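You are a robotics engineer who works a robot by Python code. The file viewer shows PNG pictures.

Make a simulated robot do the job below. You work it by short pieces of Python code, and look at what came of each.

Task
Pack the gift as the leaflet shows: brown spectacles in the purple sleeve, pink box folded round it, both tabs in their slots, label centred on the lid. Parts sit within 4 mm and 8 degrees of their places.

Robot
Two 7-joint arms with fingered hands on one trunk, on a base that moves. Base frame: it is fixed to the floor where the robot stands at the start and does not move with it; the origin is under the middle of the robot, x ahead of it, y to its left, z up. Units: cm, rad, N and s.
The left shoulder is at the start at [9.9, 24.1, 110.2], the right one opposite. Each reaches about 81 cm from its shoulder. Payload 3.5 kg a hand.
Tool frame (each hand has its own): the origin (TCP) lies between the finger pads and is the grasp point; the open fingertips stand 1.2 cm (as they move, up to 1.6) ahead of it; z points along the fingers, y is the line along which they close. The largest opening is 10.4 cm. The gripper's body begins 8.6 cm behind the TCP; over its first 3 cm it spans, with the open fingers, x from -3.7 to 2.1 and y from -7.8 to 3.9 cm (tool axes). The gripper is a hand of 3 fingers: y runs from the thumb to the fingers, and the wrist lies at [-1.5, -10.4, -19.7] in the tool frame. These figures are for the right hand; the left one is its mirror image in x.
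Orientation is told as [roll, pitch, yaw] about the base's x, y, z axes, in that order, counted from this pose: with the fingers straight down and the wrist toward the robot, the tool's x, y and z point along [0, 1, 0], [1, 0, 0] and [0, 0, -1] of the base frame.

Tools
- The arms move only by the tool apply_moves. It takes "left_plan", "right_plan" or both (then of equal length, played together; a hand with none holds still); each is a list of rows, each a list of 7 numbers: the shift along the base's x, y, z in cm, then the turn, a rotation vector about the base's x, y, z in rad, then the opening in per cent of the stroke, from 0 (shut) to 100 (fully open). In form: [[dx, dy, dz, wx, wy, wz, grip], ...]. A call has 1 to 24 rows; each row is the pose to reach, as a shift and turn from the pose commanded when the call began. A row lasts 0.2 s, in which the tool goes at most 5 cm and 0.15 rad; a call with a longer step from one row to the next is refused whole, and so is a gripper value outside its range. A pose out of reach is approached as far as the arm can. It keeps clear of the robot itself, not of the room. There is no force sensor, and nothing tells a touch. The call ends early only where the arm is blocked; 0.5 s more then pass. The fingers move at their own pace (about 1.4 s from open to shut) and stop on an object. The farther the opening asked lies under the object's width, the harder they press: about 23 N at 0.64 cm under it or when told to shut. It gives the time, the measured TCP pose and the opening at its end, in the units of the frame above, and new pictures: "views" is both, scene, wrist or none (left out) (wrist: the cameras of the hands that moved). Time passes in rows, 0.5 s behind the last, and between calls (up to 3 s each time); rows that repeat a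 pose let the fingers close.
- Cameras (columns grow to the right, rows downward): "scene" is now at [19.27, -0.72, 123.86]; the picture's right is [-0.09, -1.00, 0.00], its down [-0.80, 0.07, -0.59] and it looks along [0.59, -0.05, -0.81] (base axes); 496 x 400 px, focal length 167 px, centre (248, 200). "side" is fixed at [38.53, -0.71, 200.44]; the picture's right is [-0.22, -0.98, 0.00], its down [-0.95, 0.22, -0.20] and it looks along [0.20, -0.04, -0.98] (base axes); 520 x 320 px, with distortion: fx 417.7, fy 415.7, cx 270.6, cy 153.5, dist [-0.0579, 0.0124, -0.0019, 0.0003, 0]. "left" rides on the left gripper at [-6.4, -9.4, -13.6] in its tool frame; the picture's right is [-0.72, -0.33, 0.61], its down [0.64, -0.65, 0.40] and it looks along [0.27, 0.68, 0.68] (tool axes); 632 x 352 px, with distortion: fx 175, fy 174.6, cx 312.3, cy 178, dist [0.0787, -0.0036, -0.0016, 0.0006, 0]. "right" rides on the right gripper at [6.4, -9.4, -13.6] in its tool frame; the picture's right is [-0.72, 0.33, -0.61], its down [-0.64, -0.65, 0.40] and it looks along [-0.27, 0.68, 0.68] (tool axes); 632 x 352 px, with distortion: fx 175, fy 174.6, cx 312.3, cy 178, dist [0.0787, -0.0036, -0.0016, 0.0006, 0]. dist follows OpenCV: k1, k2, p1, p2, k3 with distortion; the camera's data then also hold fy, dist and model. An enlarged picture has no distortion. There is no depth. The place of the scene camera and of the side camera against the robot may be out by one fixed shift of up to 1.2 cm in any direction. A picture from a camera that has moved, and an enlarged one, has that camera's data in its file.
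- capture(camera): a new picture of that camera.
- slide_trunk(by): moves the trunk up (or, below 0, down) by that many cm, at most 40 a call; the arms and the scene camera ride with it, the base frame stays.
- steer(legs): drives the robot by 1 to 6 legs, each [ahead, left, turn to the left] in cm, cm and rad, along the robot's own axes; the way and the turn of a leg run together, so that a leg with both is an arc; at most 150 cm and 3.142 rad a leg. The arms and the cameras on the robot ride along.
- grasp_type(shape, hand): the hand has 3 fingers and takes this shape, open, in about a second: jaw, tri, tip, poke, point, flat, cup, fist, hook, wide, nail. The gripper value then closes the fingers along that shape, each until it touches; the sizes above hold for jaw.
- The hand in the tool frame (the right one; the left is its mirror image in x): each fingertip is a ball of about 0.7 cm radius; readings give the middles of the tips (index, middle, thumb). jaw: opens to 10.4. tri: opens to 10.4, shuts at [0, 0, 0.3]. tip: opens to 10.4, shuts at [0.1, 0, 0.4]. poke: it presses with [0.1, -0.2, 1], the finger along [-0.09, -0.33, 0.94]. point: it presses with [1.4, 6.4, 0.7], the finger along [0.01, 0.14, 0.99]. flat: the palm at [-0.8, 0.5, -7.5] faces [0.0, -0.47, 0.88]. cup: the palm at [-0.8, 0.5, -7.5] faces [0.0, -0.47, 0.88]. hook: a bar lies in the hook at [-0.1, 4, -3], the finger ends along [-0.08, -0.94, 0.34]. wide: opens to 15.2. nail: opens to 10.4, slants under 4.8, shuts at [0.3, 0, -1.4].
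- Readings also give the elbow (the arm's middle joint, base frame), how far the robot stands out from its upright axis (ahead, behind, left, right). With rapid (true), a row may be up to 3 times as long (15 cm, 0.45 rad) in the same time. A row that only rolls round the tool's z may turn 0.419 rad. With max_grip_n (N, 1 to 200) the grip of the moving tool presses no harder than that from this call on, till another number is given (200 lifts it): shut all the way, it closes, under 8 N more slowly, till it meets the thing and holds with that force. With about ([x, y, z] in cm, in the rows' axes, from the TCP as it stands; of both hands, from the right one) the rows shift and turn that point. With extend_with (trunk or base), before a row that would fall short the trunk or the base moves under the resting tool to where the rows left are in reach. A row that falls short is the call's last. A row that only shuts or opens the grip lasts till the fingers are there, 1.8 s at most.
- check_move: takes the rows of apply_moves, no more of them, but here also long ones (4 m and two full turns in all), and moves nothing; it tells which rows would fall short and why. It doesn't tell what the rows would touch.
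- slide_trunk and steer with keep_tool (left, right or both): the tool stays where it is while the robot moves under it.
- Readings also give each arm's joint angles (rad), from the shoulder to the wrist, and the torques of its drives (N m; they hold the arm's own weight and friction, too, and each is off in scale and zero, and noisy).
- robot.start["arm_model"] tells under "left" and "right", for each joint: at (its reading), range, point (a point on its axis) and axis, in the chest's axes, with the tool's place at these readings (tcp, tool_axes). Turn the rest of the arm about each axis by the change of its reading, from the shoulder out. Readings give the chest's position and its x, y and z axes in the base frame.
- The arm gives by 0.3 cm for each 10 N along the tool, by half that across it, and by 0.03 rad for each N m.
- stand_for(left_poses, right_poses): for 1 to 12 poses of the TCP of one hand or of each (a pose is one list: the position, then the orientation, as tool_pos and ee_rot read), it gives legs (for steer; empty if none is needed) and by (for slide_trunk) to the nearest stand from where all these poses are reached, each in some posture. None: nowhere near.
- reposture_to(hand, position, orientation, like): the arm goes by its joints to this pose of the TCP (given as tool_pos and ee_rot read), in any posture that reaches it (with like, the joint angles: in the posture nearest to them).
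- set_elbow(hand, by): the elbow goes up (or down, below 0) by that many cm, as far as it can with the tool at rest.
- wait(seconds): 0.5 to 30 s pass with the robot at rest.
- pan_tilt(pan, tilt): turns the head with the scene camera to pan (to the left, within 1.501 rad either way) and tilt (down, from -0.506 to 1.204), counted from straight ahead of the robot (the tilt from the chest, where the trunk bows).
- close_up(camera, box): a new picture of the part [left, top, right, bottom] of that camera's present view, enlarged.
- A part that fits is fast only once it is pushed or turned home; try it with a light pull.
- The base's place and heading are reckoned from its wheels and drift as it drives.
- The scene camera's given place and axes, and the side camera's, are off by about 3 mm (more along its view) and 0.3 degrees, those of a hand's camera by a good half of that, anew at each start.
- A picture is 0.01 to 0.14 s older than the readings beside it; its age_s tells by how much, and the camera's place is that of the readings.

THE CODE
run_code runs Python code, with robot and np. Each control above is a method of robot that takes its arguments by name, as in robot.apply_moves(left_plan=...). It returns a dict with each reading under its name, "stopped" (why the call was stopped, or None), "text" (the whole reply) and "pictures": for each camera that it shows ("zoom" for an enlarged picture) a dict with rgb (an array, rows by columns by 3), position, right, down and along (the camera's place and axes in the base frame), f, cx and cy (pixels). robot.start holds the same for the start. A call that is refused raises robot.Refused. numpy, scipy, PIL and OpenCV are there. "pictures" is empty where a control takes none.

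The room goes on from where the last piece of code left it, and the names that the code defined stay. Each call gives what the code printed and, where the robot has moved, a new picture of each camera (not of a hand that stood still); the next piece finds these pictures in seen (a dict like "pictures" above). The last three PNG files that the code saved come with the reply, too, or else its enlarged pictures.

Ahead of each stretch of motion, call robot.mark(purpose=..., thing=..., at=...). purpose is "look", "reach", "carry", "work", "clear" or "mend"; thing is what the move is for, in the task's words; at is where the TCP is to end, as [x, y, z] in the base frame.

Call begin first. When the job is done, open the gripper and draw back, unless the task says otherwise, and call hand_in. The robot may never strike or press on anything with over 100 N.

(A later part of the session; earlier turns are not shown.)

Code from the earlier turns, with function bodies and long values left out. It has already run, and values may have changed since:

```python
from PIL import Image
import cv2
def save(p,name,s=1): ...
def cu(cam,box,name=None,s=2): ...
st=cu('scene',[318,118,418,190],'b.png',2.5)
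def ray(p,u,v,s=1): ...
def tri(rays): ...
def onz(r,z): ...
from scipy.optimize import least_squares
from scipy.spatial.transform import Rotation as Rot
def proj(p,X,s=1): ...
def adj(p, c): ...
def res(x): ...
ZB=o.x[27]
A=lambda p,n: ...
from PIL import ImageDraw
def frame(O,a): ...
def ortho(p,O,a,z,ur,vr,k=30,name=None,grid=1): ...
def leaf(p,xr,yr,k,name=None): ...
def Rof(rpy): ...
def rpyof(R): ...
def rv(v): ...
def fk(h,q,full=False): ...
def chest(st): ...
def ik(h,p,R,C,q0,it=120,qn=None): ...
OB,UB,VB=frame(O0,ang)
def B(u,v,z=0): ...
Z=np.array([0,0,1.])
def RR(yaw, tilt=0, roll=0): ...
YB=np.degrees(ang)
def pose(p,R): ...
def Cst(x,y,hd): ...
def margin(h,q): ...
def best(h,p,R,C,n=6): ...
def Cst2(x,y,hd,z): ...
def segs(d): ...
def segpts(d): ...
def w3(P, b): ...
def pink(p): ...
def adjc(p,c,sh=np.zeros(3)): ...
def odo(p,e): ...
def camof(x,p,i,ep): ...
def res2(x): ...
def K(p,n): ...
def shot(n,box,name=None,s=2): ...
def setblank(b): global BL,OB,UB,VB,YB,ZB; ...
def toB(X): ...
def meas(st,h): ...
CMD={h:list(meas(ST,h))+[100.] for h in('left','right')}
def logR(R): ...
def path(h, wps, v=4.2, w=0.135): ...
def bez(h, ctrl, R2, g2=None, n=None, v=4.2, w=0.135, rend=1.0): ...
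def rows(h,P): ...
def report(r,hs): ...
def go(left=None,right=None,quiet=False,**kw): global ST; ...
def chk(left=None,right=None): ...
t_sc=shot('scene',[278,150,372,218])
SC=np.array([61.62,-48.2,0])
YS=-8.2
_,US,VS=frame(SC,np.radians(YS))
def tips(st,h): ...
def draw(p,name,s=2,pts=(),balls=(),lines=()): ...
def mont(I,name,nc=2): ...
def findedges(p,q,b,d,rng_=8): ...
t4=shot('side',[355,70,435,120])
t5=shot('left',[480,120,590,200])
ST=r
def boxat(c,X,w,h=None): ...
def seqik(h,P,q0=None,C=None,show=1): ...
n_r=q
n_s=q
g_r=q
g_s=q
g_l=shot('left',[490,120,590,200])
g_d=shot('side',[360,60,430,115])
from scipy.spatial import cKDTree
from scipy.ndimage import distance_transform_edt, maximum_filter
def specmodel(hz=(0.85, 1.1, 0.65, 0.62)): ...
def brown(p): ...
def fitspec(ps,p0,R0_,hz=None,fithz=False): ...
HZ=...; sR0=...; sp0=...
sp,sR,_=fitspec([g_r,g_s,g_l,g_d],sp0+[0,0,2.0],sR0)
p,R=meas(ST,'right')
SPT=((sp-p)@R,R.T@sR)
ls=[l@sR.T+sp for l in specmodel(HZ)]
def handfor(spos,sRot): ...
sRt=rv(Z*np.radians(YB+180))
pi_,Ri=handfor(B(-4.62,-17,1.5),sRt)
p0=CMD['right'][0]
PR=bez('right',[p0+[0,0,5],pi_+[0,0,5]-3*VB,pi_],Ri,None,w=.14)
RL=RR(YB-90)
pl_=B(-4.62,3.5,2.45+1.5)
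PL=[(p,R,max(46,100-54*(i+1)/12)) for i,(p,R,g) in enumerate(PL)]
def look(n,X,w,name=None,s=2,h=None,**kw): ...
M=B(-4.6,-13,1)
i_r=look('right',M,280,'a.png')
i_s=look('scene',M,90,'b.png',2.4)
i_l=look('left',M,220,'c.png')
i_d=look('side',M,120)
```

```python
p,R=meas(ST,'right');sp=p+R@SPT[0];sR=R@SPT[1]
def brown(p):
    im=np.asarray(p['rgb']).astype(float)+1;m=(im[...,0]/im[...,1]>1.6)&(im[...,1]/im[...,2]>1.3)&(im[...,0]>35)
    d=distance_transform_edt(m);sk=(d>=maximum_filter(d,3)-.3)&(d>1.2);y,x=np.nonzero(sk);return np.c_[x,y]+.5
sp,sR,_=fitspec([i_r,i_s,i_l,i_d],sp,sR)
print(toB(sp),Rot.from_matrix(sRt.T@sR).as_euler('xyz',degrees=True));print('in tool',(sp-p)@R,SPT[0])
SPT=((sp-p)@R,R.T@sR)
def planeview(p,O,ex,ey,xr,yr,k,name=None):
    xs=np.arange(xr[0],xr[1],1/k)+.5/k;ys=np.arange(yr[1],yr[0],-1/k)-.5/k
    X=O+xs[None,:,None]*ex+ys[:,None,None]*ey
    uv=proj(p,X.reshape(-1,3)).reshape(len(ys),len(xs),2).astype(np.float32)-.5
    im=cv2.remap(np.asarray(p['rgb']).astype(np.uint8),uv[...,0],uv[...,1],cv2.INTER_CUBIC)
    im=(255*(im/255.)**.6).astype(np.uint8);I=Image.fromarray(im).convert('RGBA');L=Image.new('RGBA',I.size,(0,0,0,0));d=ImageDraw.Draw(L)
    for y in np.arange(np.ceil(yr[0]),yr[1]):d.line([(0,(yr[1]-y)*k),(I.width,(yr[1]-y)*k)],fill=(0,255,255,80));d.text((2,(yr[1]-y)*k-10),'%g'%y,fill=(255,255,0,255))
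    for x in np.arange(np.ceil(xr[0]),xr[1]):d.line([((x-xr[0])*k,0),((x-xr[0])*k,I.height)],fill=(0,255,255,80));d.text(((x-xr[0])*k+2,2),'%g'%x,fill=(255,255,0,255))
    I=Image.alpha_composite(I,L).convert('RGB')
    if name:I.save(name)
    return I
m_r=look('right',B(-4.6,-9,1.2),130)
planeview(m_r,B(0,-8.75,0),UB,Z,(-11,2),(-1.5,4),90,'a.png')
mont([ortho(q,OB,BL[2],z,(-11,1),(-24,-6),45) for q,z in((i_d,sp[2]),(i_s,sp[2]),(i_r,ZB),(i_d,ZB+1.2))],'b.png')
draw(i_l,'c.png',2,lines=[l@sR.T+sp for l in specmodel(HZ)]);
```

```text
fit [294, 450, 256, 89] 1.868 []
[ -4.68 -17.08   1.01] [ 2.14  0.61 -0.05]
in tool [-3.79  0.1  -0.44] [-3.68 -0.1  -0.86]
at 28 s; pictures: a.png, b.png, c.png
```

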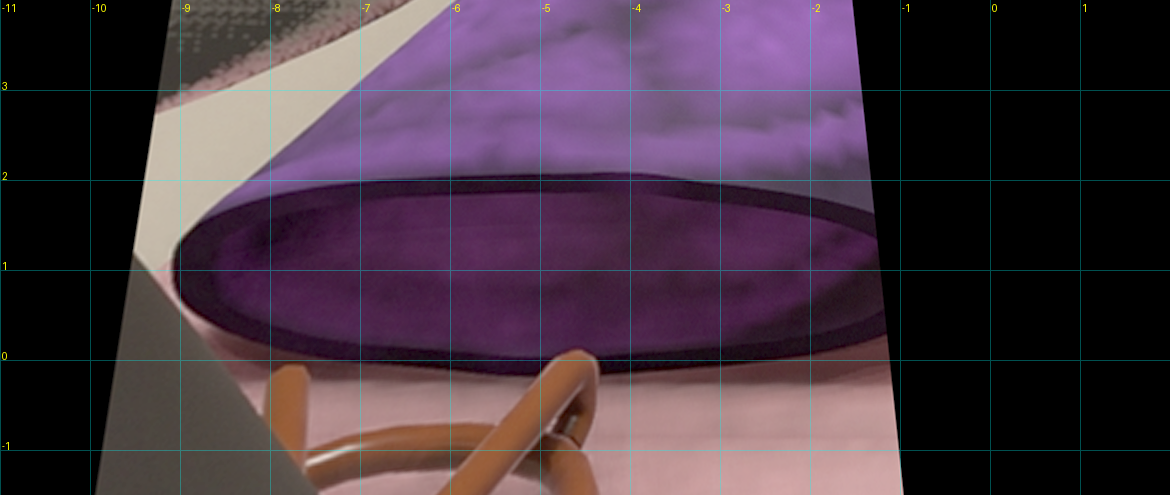

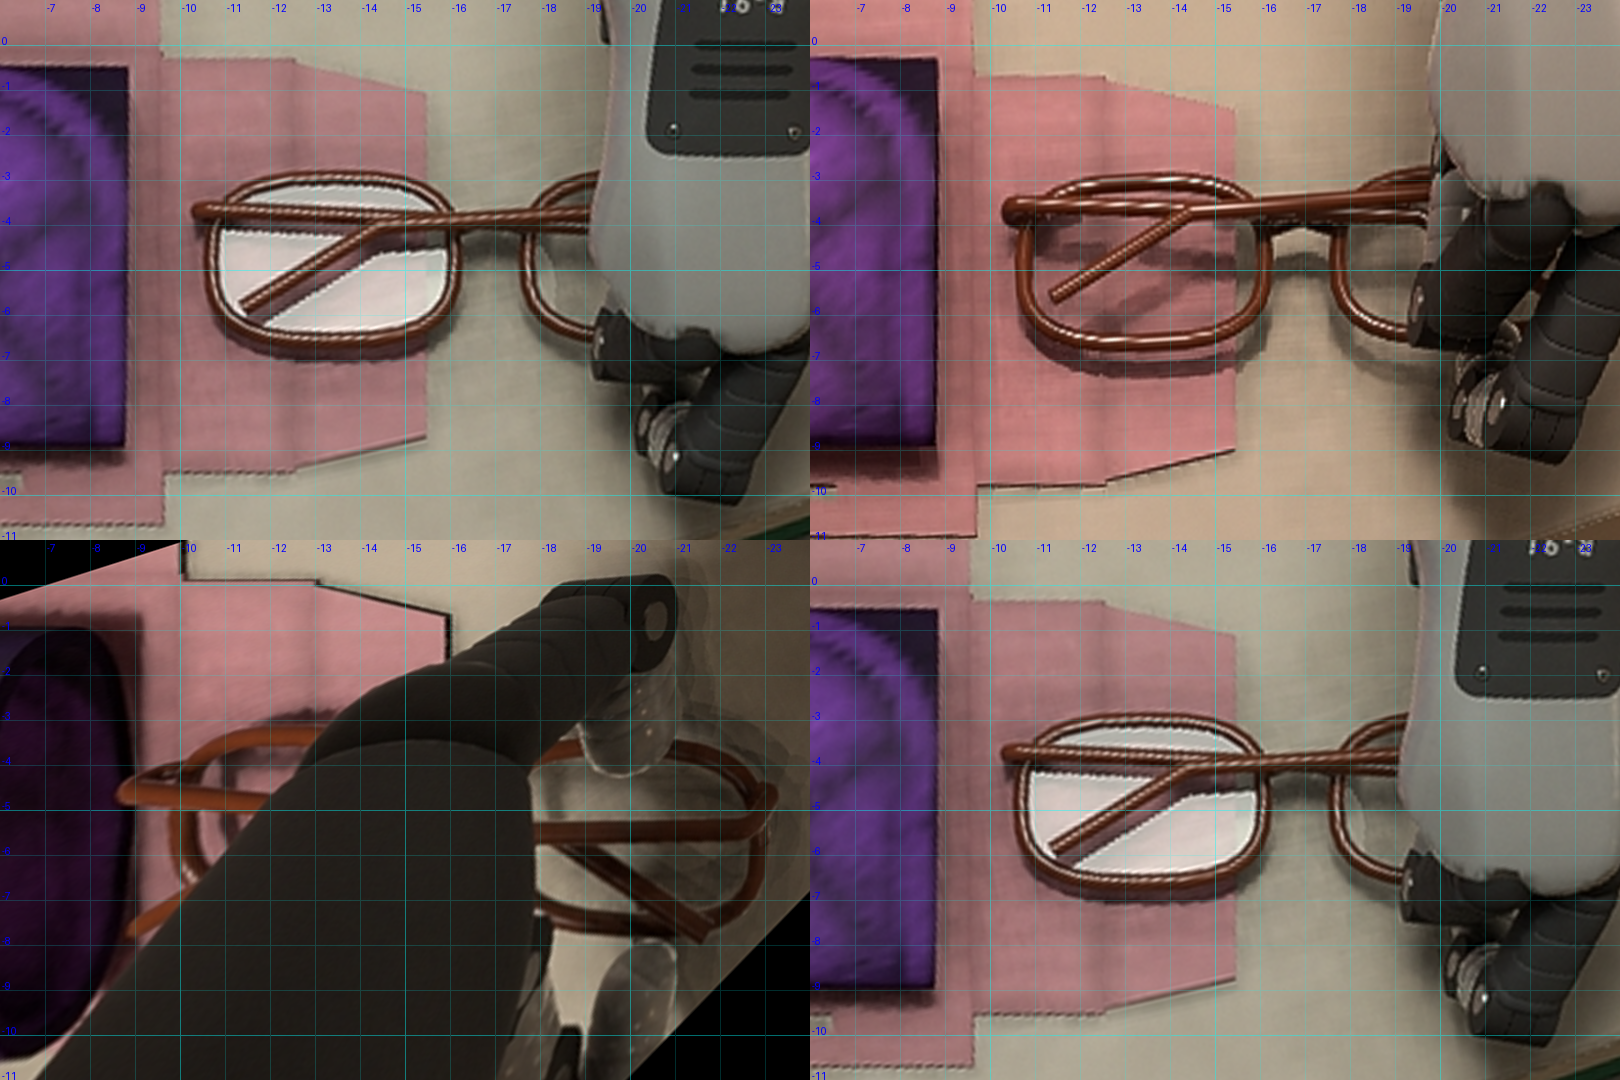

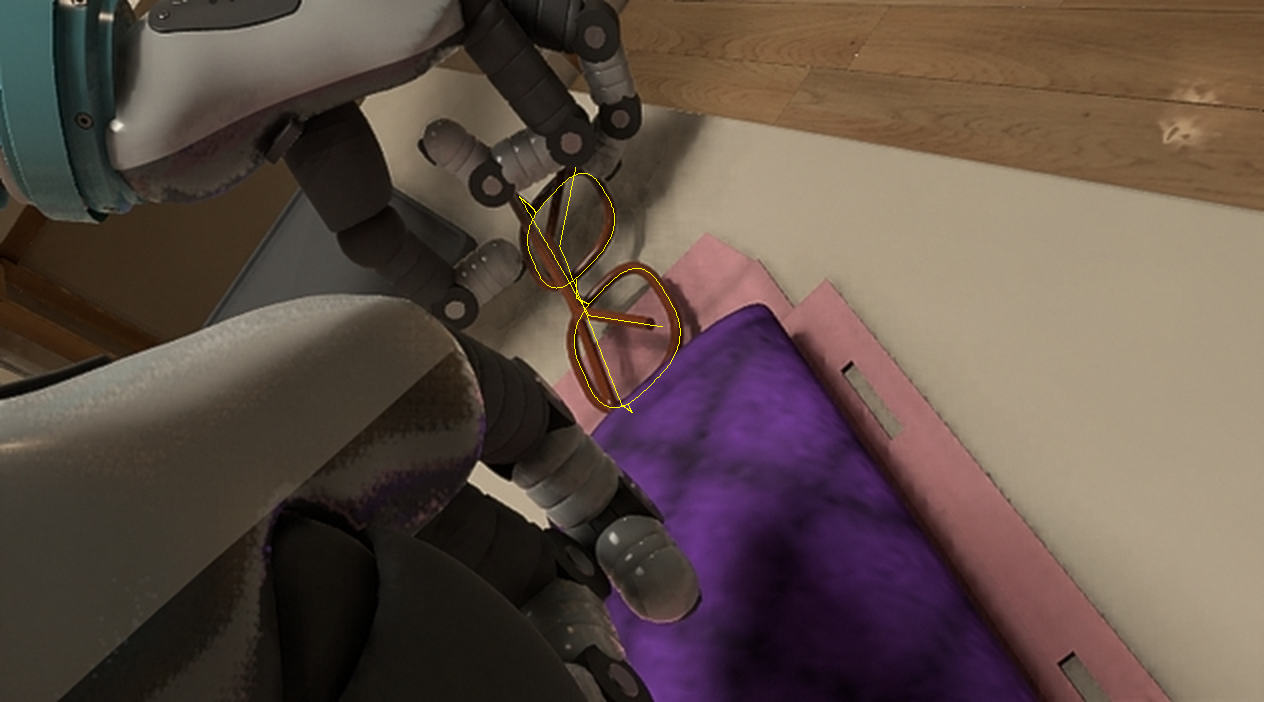

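```python
pc,Rc,_=CMD['right'];lead=sp+sR@np.array([0,-6,0]);dR=rv(sRt@np.array([-np.radians(2.3),0,0]))
p1=lead+dR@(pc-lead)+[0,0,.08]+.0*UB;R1=dR@Rc;print(toB(pc),toB(p1))
PL=path('left',[(CMD['left'][0]+[0,0,-1.6]+.1*UB,None,None),(CMD['left'][0]+[0,0,-2.35]+.1*UB,None,None)])
PR=path('right',[(p1+.5*VB,R1,None,2),(p1+4.2*VB,None,None,4)])
r=go(left=PL,right=PR)
M=B(-4.6,-11,1)
i_r=look('right',M,240,'a.png');i_s=look('scene',M,70,'b.png',2);i_l=look('left',M,220,'c.png')
```

```text
[ -4.72 -20.6    0.35] [ -4.72 -20.57   0.05]
t 29.7 stopped None
left tcp [65.44 -3.59 86.92] inB [-4.61  3.7   1.66] err [0.01 0.22 0.06] roterr [-0.02 -0.05  0.22] w 4.83 
  tips [[-0.1, 3.11, -1.37], [0.9, -0.39, -4.66], [-0.08, -3.19, -1.43]] 
  q [1.127, 0.67, -1.194, 1.742, 1.593, -1.173, -0.834] tau [7.58, 1.22, 5.53, 2.09, 0.61, 0.14, -0.16] elbow [60.29, 30.83, 106.24]
right tcp [ 56.71 -21.72  85.42] inB [ -4.58 -16.43   0.16] err [ 0.1  -0.11  0.11] roterr [-0.13  0.39 -0.17] w 3.58 
  tips [[0.22, 2.49, -1.4], [-0.81, -0.41, -5.69], [0.03, -2.65, -1.54]] 
  q [1.323, 0.452, -1.464, 1.442, 1.878, -1.651, -2.042] tau [13.08, -0.08, 5.13, 1.41, 0.54, -0.13, 0.0] elbow [43.57, -42.64, 108.93]
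at 30 s; pictures: scene, right, left, side, a.png, b.png, c.png
```

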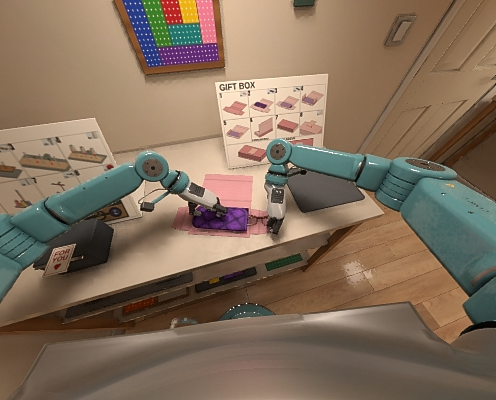

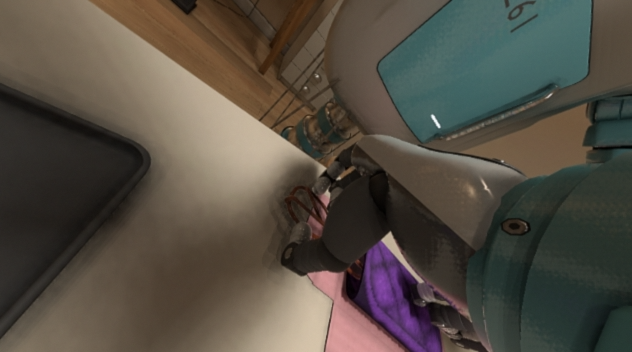

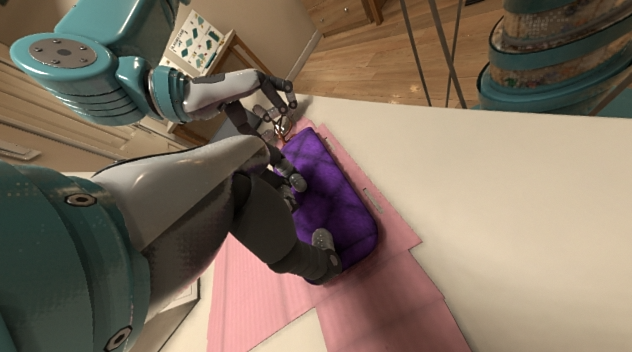

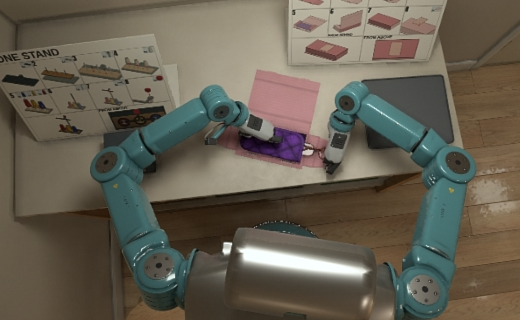

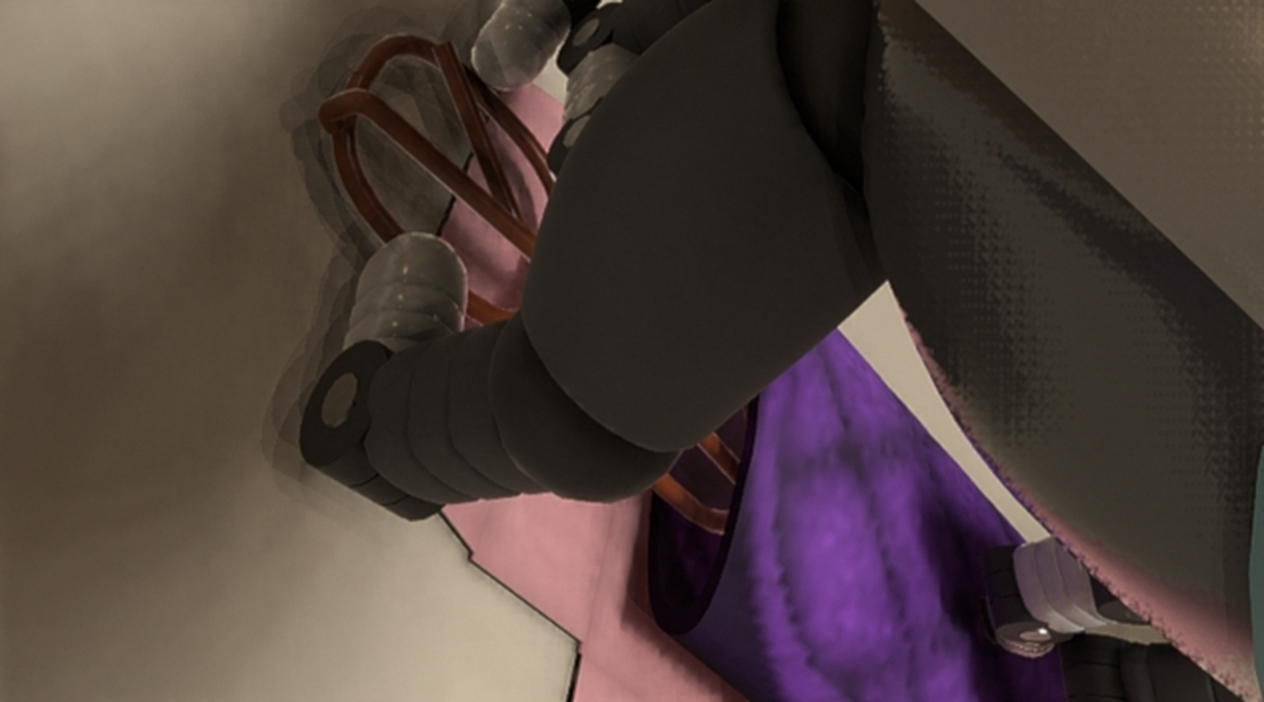

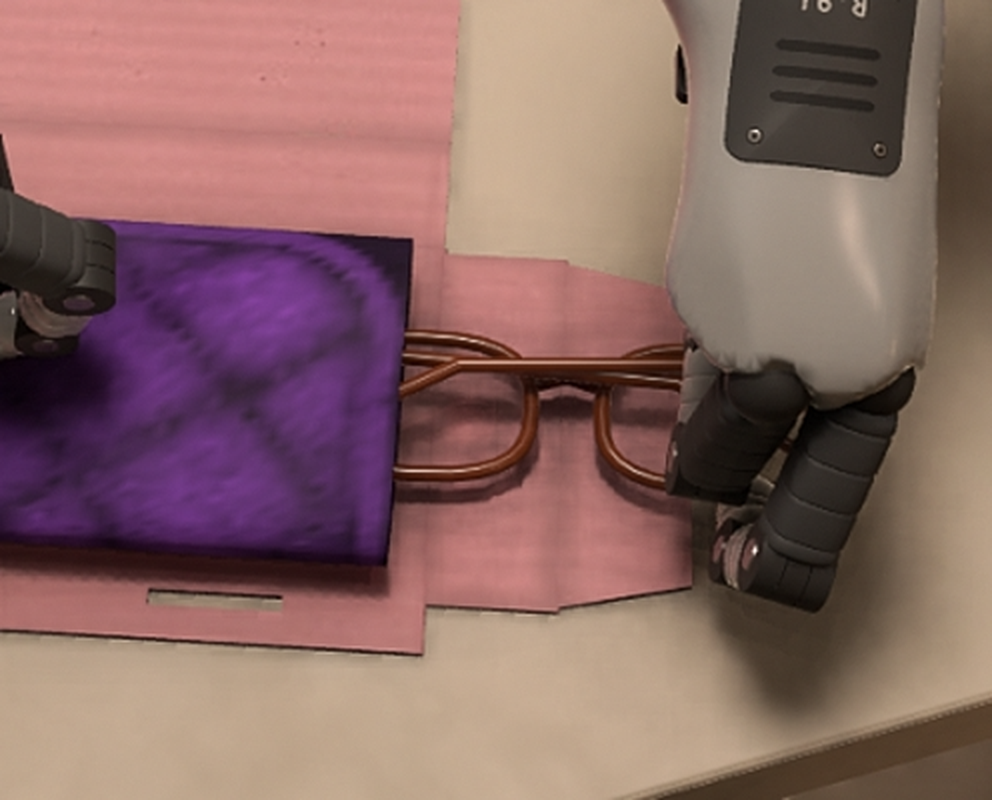

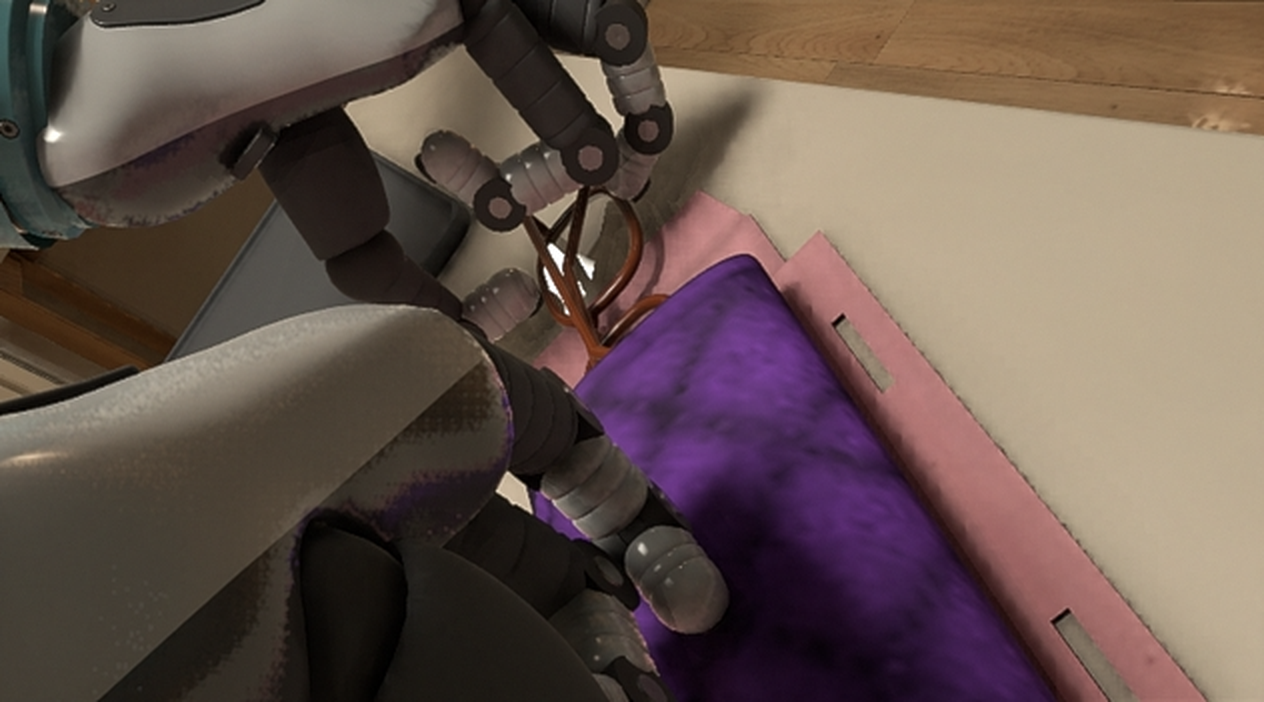

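```python
p=CMD['right'][0]+6.4*VB
r=go(right=path('right',[(p,None,None,5),(p+[0,0,-.25],None,None)]),quiet=True)
robot.mark(purpose='clear',thing='brown spectacles',at=list(p+[0,0,3]))
r=go(right=path('right',[(None,None,47)]),max_grip_n=200)
M=B(-4.6,-11,1)
i_r=look('right',M,200,'a.png');i_s=look('scene',M,70,'b.png',2);i_l=look('left',M,160,'c.png')
```

```text
t 32.8 stopped None
right tcp [ 59.26 -15.93  85.07] inB [ -4.81 -10.1   -0.19] err [-0.13 -0.08  0.01] roterr [-0.07  0.23 -0.  ] w 4.87 
  tips [[0.12, 3.15, -1.43], [-0.91, -0.41, -4.77], [0.0, -3.18, -1.43]] 
  q [1.34, 0.26, -1.482, 1.281, 1.88, -1.63, -2.018] tau [12.97, -1.35, 4.76, 1.36, 0.5, -0.15, 0.03] elbow [46.02, -38.14, 108.76]
at 33 s; pictures: scene, right, side, a.png, b.png, c.png
```

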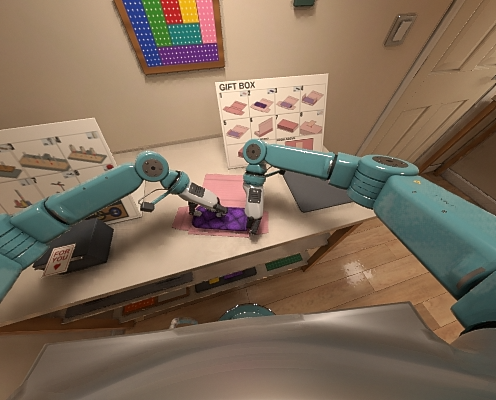

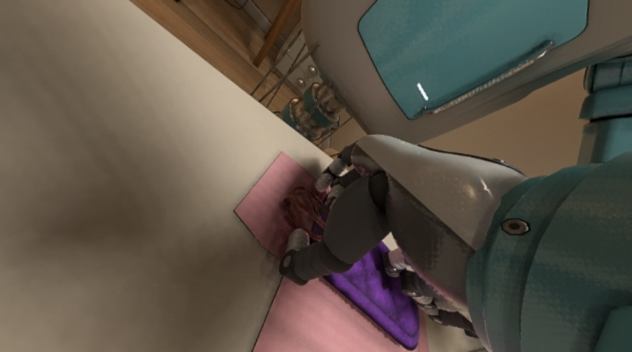

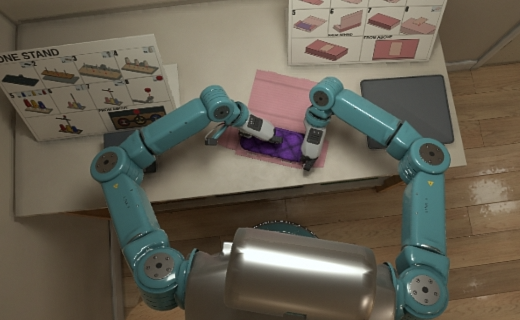

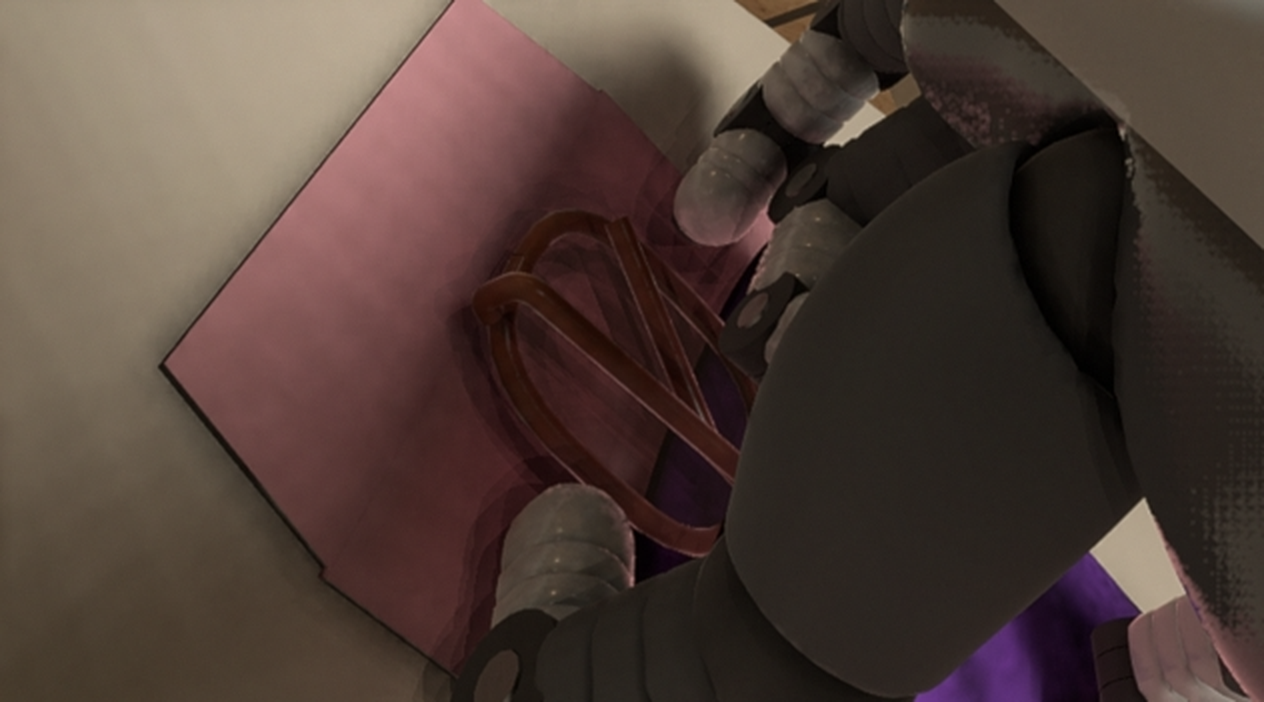

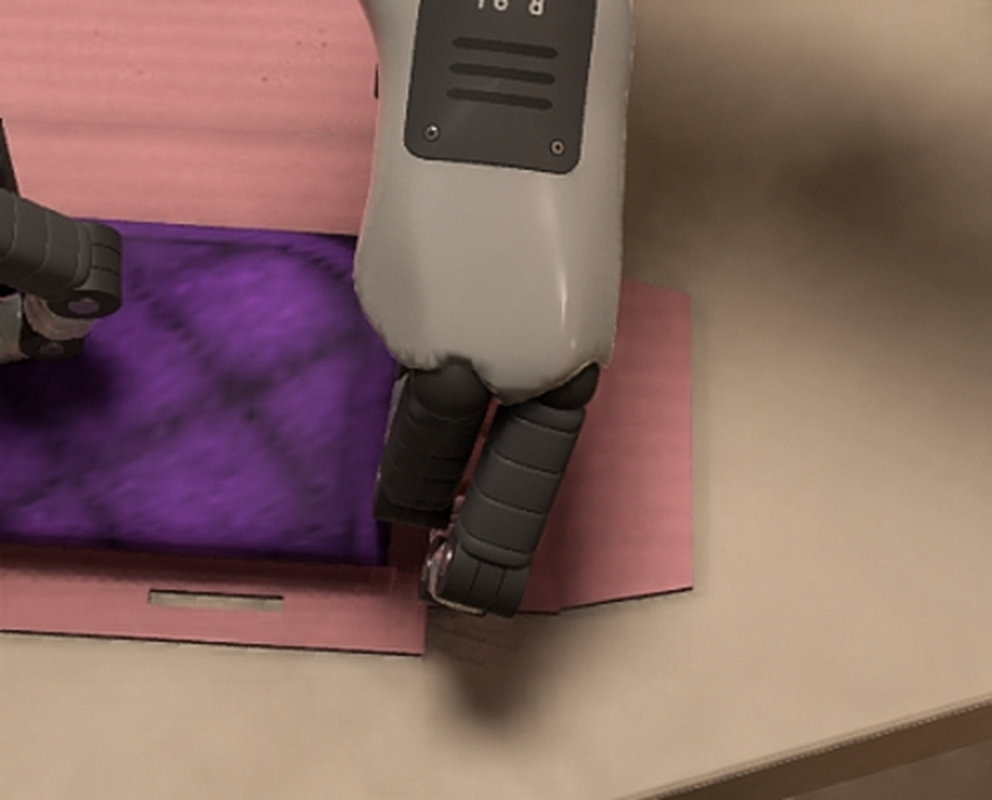

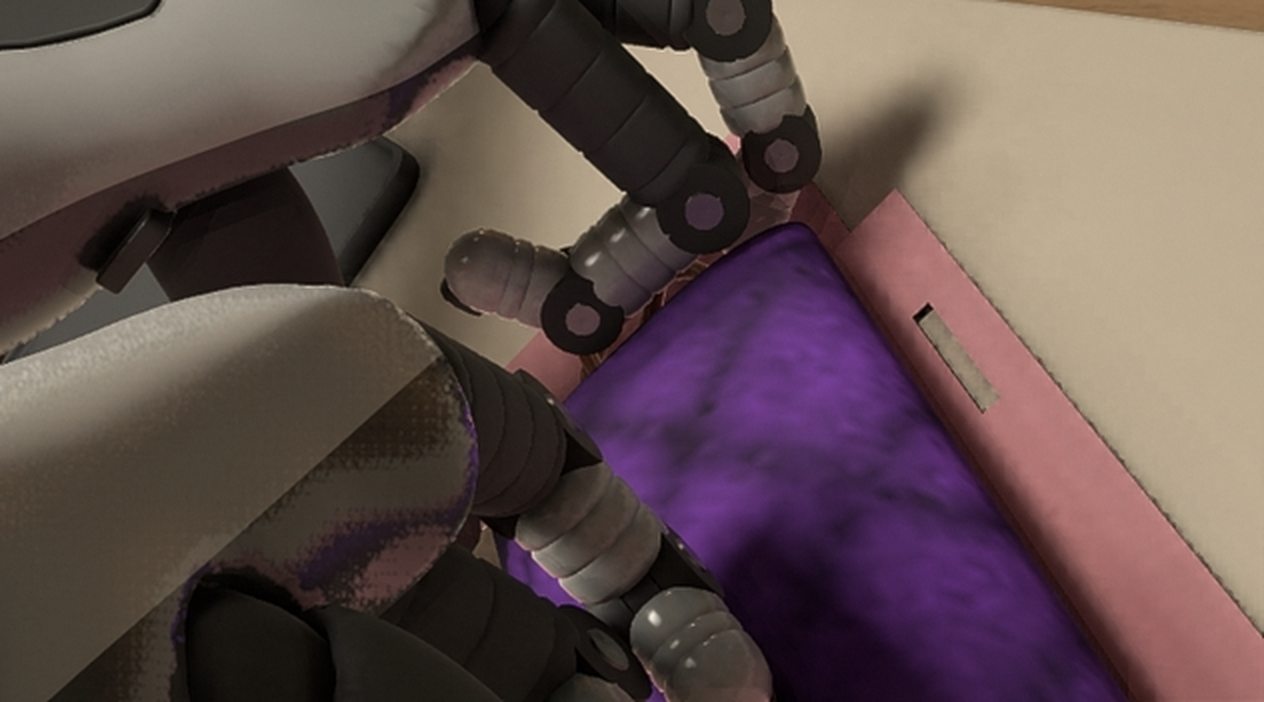

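```python
TH=np.array([0,-3.13,-1.42])
def th(X,R): return X-R@TH
Rp=RR(YB+90,22);pp=th(B(-4.68,-14.6,1.2),Rp);print(toB(pp))
robot.mark(purpose='reach',thing='brown spectacles',at=list(pp))
p0=CMD['right'][0];R0r=CMD['right'][1]
P1=path('right',[(p0+[0,0,2.4]-.3*VB,None,None,1)])
sv=list(CMD['right']);CMD['right']=list(P1[-1]);P2=bez('right',[p0+[0,0,5]-1.5*VB,pp+[0,0,4]-.5*VB,pp],Rp,47,rend=.85);CMD['right']=sv
PR=P1+P2
pl0=CMD['left'][0];pl1=pl0+5.7*VB+[0,0,-.15]
PL=bez('left',[pl0+[0,0,2.2],pl1+[0,0,2.2],pl1],RL,None,n=6)
for p,R,g in PR: print(toB(p+R@TH),toB(p+R@np.array([0,3.15,-1.4])))
chk(left=PL,right=PR+[(pp+7.8*VB,Rp,47)])
r=go(left=PL,right=PR)
M=B(-4.6,-12,1)
i_r=look('right',M,160,'a.png',balls=tips(ST,'right'));i_s=look('scene',M,60,'b.png',2,balls=tips(ST,'right'));i_l=look('left',M,110,'c.png');i_d=look('side',M,90)
```

```text
[ -4.68 -11.17   1.06]
[ -1.58 -10.44   3.58] [ -7.86 -10.44   3.61]
[ -1.59 -11.02   3.81] [ -7.81 -10.23   4.06]
[ -1.65 -11.6    4.04] [ -7.71 -10.03   4.51]
[ -1.77 -12.17   4.27] [-7.56 -9.84  4.96]
[ -1.94 -12.73   4.48] [-7.36 -9.69  5.4 ]
[ -2.16 -13.27   4.69] [-7.12 -9.59  5.84]
[ -2.42 -13.86   4.76] [-6.83 -9.59  6.12]
[ -2.73 -14.19   4.27] [-6.51 -9.42  5.84]
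[ -3.08 -14.41   3.78] [-6.16 -9.23  5.55]
[ -3.46 -14.57   3.31] [-5.8  -9.07  5.25]
[ -3.87 -14.67   2.84] [-5.42 -8.96  4.94]
[ -4.29 -14.71   2.39] [-5.03 -8.89  4.62]
[ -4.68 -14.69   1.95] [-4.68 -8.86  4.29]
[ -4.68 -14.65   1.58] [-4.68 -8.82  3.91]
[ -4.68 -14.6    1.2 ] [-4.68 -8.77  3.53]
16 rows; every row is in reach
left fingertips at the last pose, as now bent (base frame): [[66.3, -1.3, 88.1], [68.8, 1.4, 91.4], [69.1, 4.3, 88.1]]
right fingertips at the last pose, as now bent (base frame): [[63.3, -7.7, 88.8], [62.2, -12.3, 90.6], [60.8, -13.1, 86.4]]
t 36.3 stopped None
left tcp [67.79  1.36 86.96] inB [-4.65  9.18  1.7 ] err [-0.12  0.03  0.25] roterr [-0.46  0.22  0.34] w 4.84 
  tips [[-0.1, 3.11, -1.37], [0.9, -0.39, -4.66], [-0.15, -3.14, -1.44]] 
  q [1.096, 0.785, -1.136, 1.707, 1.689, -1.211, -0.993] tau [7.62, 3.21, 5.79, 0.88, -0.04, 0.11, -0.21] elbow [59.37, 34.22, 106.98]
right tcp [ 58.97 -17.04  86.27] inB [ -4.58 -11.23   1.01] err [ 0.06 -0.1  -0.05] roterr [-0.05  0.02 -0.1 ] w 4.87 
  tips [[0.12, 3.15, -1.43], [-0.92, -0.4, -4.75], [0.0, -3.18, -1.43]] 
  q [1.038, 0.866, -1.372, 1.929, 1.705, -0.511, -0.771] tau [9.29, 1.79, 5.39, 2.51, 0.34, 0.56, 0.03] elbow [31.52, -50.13, 105.93]
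at 36 s; pictures: scene, right, left, side, a.png, b.png, c.png
```

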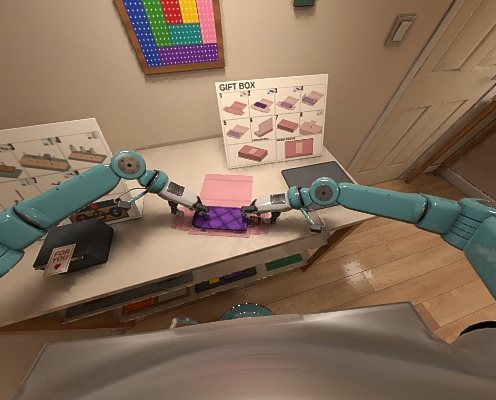

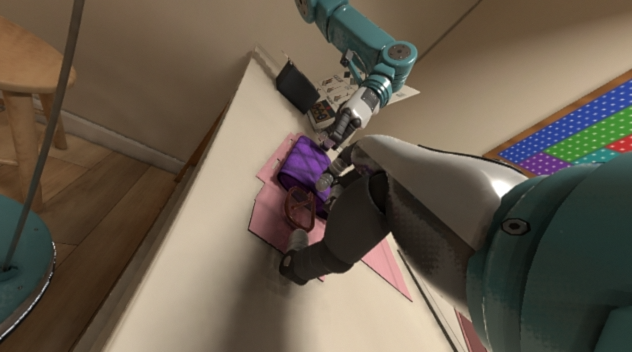

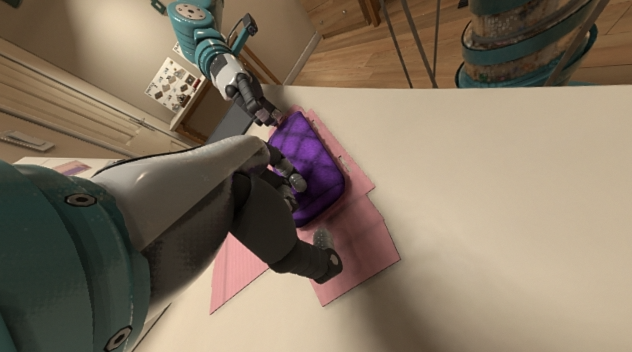

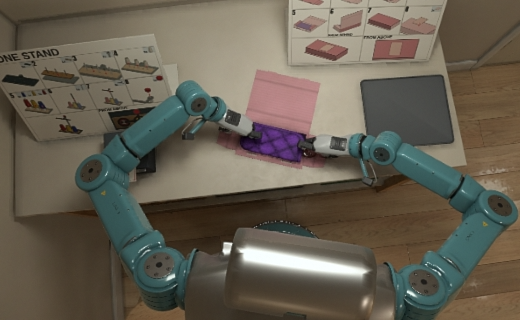

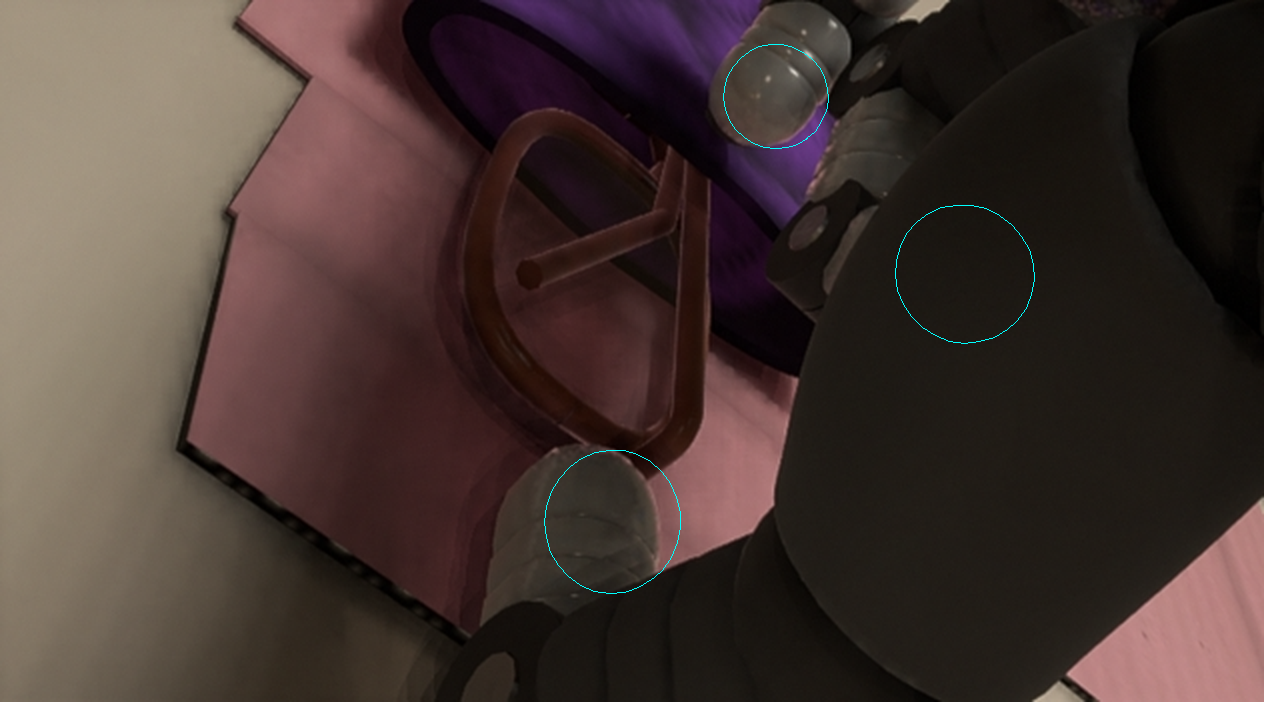

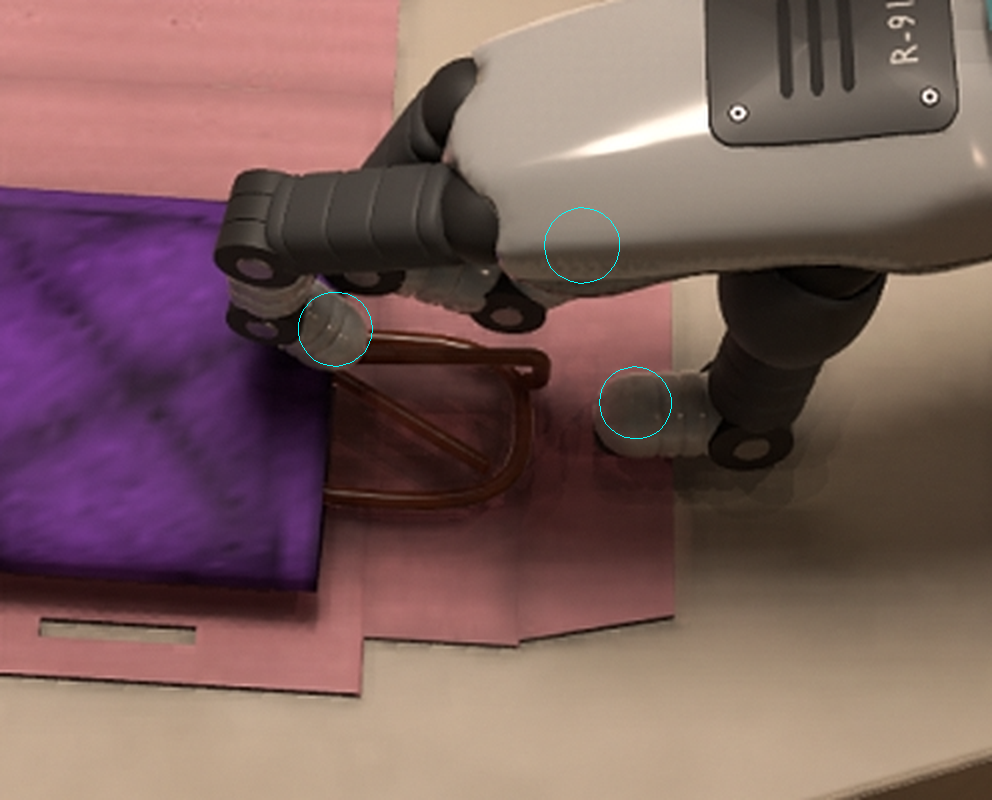

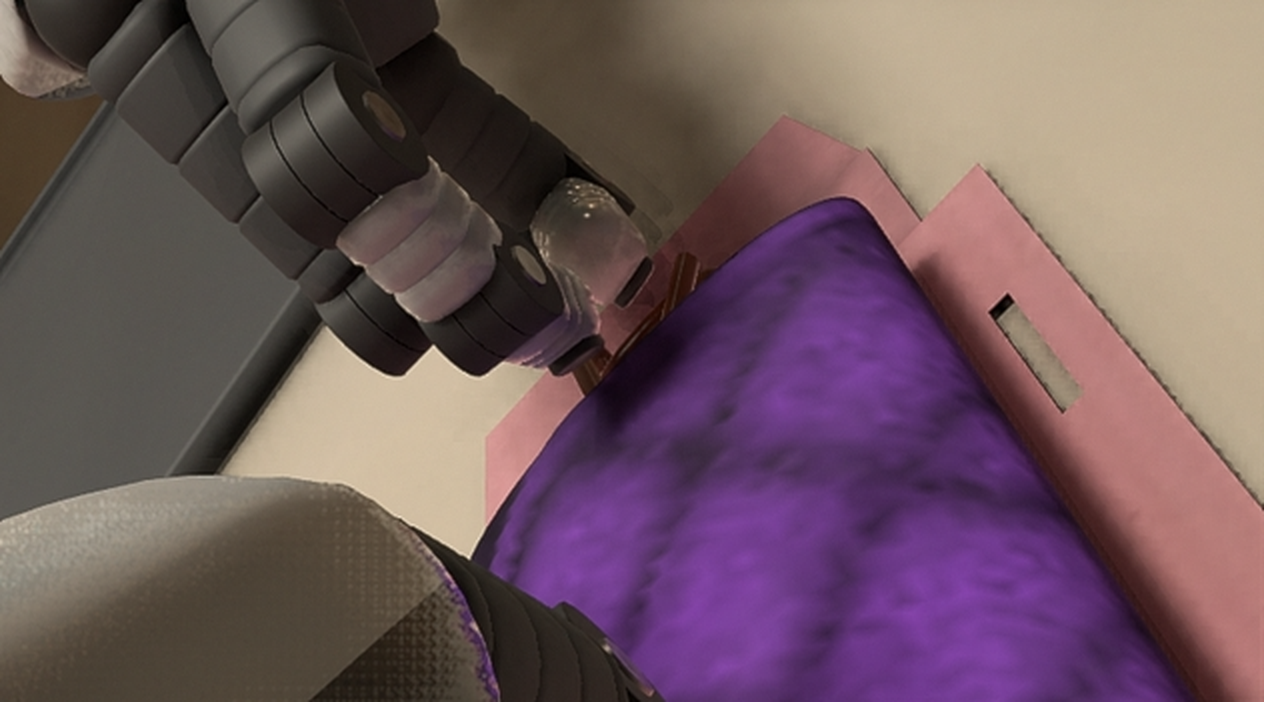

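```python
def register(q,uv,XB,s=2,sr=.002):
    # small shift of a camera so that known card points land where they are seen
    X=np.array([B(*x) for x in XB])
    f=lambda c:np.r_[((proj(adj(q,c),X,s)-np.array(uv))/2.5).ravel(),c[:3]/.2,c[3:]/sr]
    o=least_squares(f,np.zeros(6));print('reg',toB(B(0,0,0)+o.x[:3]),round(o.cost,2));return adj(q,o.x)
rr=register(i_r,[(187,440),(234,206),(308,75),(241,19)],[(-8.53,-15.55,0),(-9.3,-12.55,0),(-9.3,-9.62,0),(-10.46,-9.6,0)])
ss=register(i_s,[(674,616),(518,642),(361,692),(364,636)],[(-8.53,-15.55,0),(-9.3,-12.55,0),(-10.46,-9.6,0),(-9.3,-9.62,0)])
ll=register(i_l,[(784,116),(867,148),(980,164),(487,437)],[(-8.53,-15.55,0),(-9.3,-12.55,0),(-10.46,-9.6,0),(-.82,-15.55,0)])
def T(n,*a):
    X,e=tri([ray(q,u,v,2) for q,u,v in a]);print(n,toB(X),np.array(e));return X
T('IPpin',(rr,490,686),(ss,752,447));T('ball',(rr,582,518),(ss,640,415),(ll,590,245))
T('templetip',(rr,530,273),(ss,487,468));T('hinge top',(rr,690,425),(ss,540,358))
for z in (.4,.6): print(z,'rim near/far/end scene',[toB(onz(ray(ss,*a,2),ZB+z)) for a in [(400,498),(400,338),(524,425)]],'right',[toB(onz(ray(rr,*a,2),ZB+z)) for a in [(483,230),(560,400)]])
print('nail',toB(onz(ray(ll,634,283,2),ZB+.4)));print(toB(th(B(0,0,0),Rp)*0+CMD['right'][0]+Rp@TH),toB(tips(ST,'right')))
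mont([ortho(q,OB,BL[2],ZB+.55,(-10,0),(-18,-6),60) for q in (rr,ss)],'a.png')
```

```text
reg [0.06 0.2  0.16] 5.27
reg [-0.05  0.04  0.07] 1.23
reg [ 0.07 -0.01 -0.06] 1.02
IPpin [ -5.42 -16.93   1.14] [0. 0.]
ball [ -4.88 -14.74   1.29] [0.01 0.06 0.06]
templetip [ -6.2  -11.82   1.2 ] [0.04 0.04]
hinge top [ -3.89 -12.78   1.59] [0.06 0.06]
0.4 rim near/far/end scene [array([ -6.57, -10.17,   0.4 ]), array([-2.97, -9.98,  0.4 ]), array([ -4.81, -12.54,   0.4 ])] right [array([ -6.53, -10.52,   0.4 ]), array([ -4.86, -12.29,   0.4 ])]
0.6 rim near/far/end scene [array([ -6.67, -10.17,   0.6 ]), array([-3.08, -9.99,  0.6 ]), array([ -4.92, -12.53,   0.6 ])] right [array([ -6.63, -10.81,   0.6 ]), array([ -4.99, -12.54,   0.6 ])]
nail [ -4.87 -14.55   0.4 ]
[ -4.68 -14.6    1.2 ] [[ -4.7   -8.84   3.51]
 [ -3.67 -13.38   5.27]
 [ -4.59 -14.71   1.15]]
at 36 s; pictures: a.png
```

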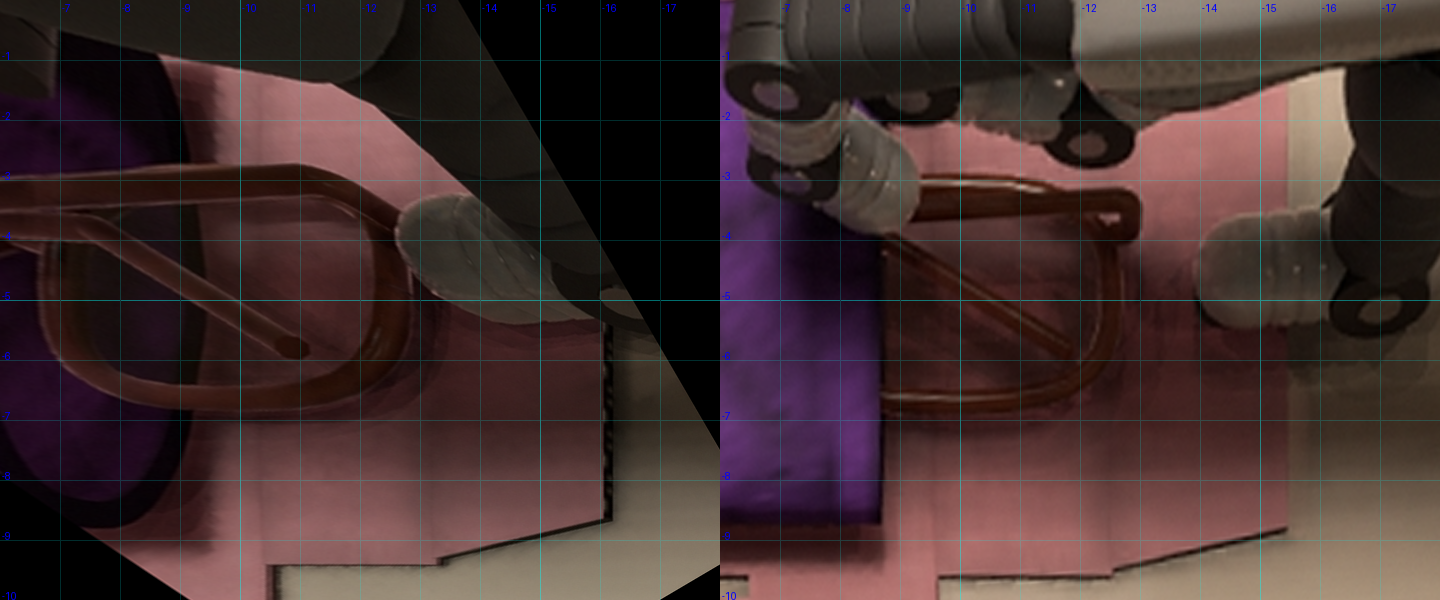

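```python
p=CMD['right'][0]+.08*UB+[0,0,-.12]
robot.mark(purpose='work',thing='brown spectacles',at=list(p+7.8*VB))
r=go(right=path('right',[(p+1.0*VB,None,None),(p+4.9*VB,None,None,4)]))
M=B(-4.6,-9,1)
i_r=look('right',M,160,'a.png');i_s=look('scene',M,60,'b.png',2)
mont([ortho(q,OB,BL[2],ZB+.6,(-10,0),(-15,-3),60) for q in (i_r,i_s)],'c.png')
```

```text
t 37.6 stopped None
right tcp [ 61.26 -12.62  86.18] inB [-4.44 -6.25  0.92] err [ 0.15 -0.06 -0.02] roterr [-0.15 -0.05 -0.08] w 4.87 
  tips [[0.12, 3.15, -1.43], [-0.92, -0.4, -4.75], [0.0, -3.18, -1.43]] 
  q [1.077, 0.717, -1.408, 1.868, 1.541, -0.501, -0.586] tau [10.69, 0.75, 5.18, 2.59, 0.18, 0.79, 0.05] elbow [35.18, -47.9, 105.22]
at 38 s; pictures: scene, right, side, a.png, b.png, c.png
```

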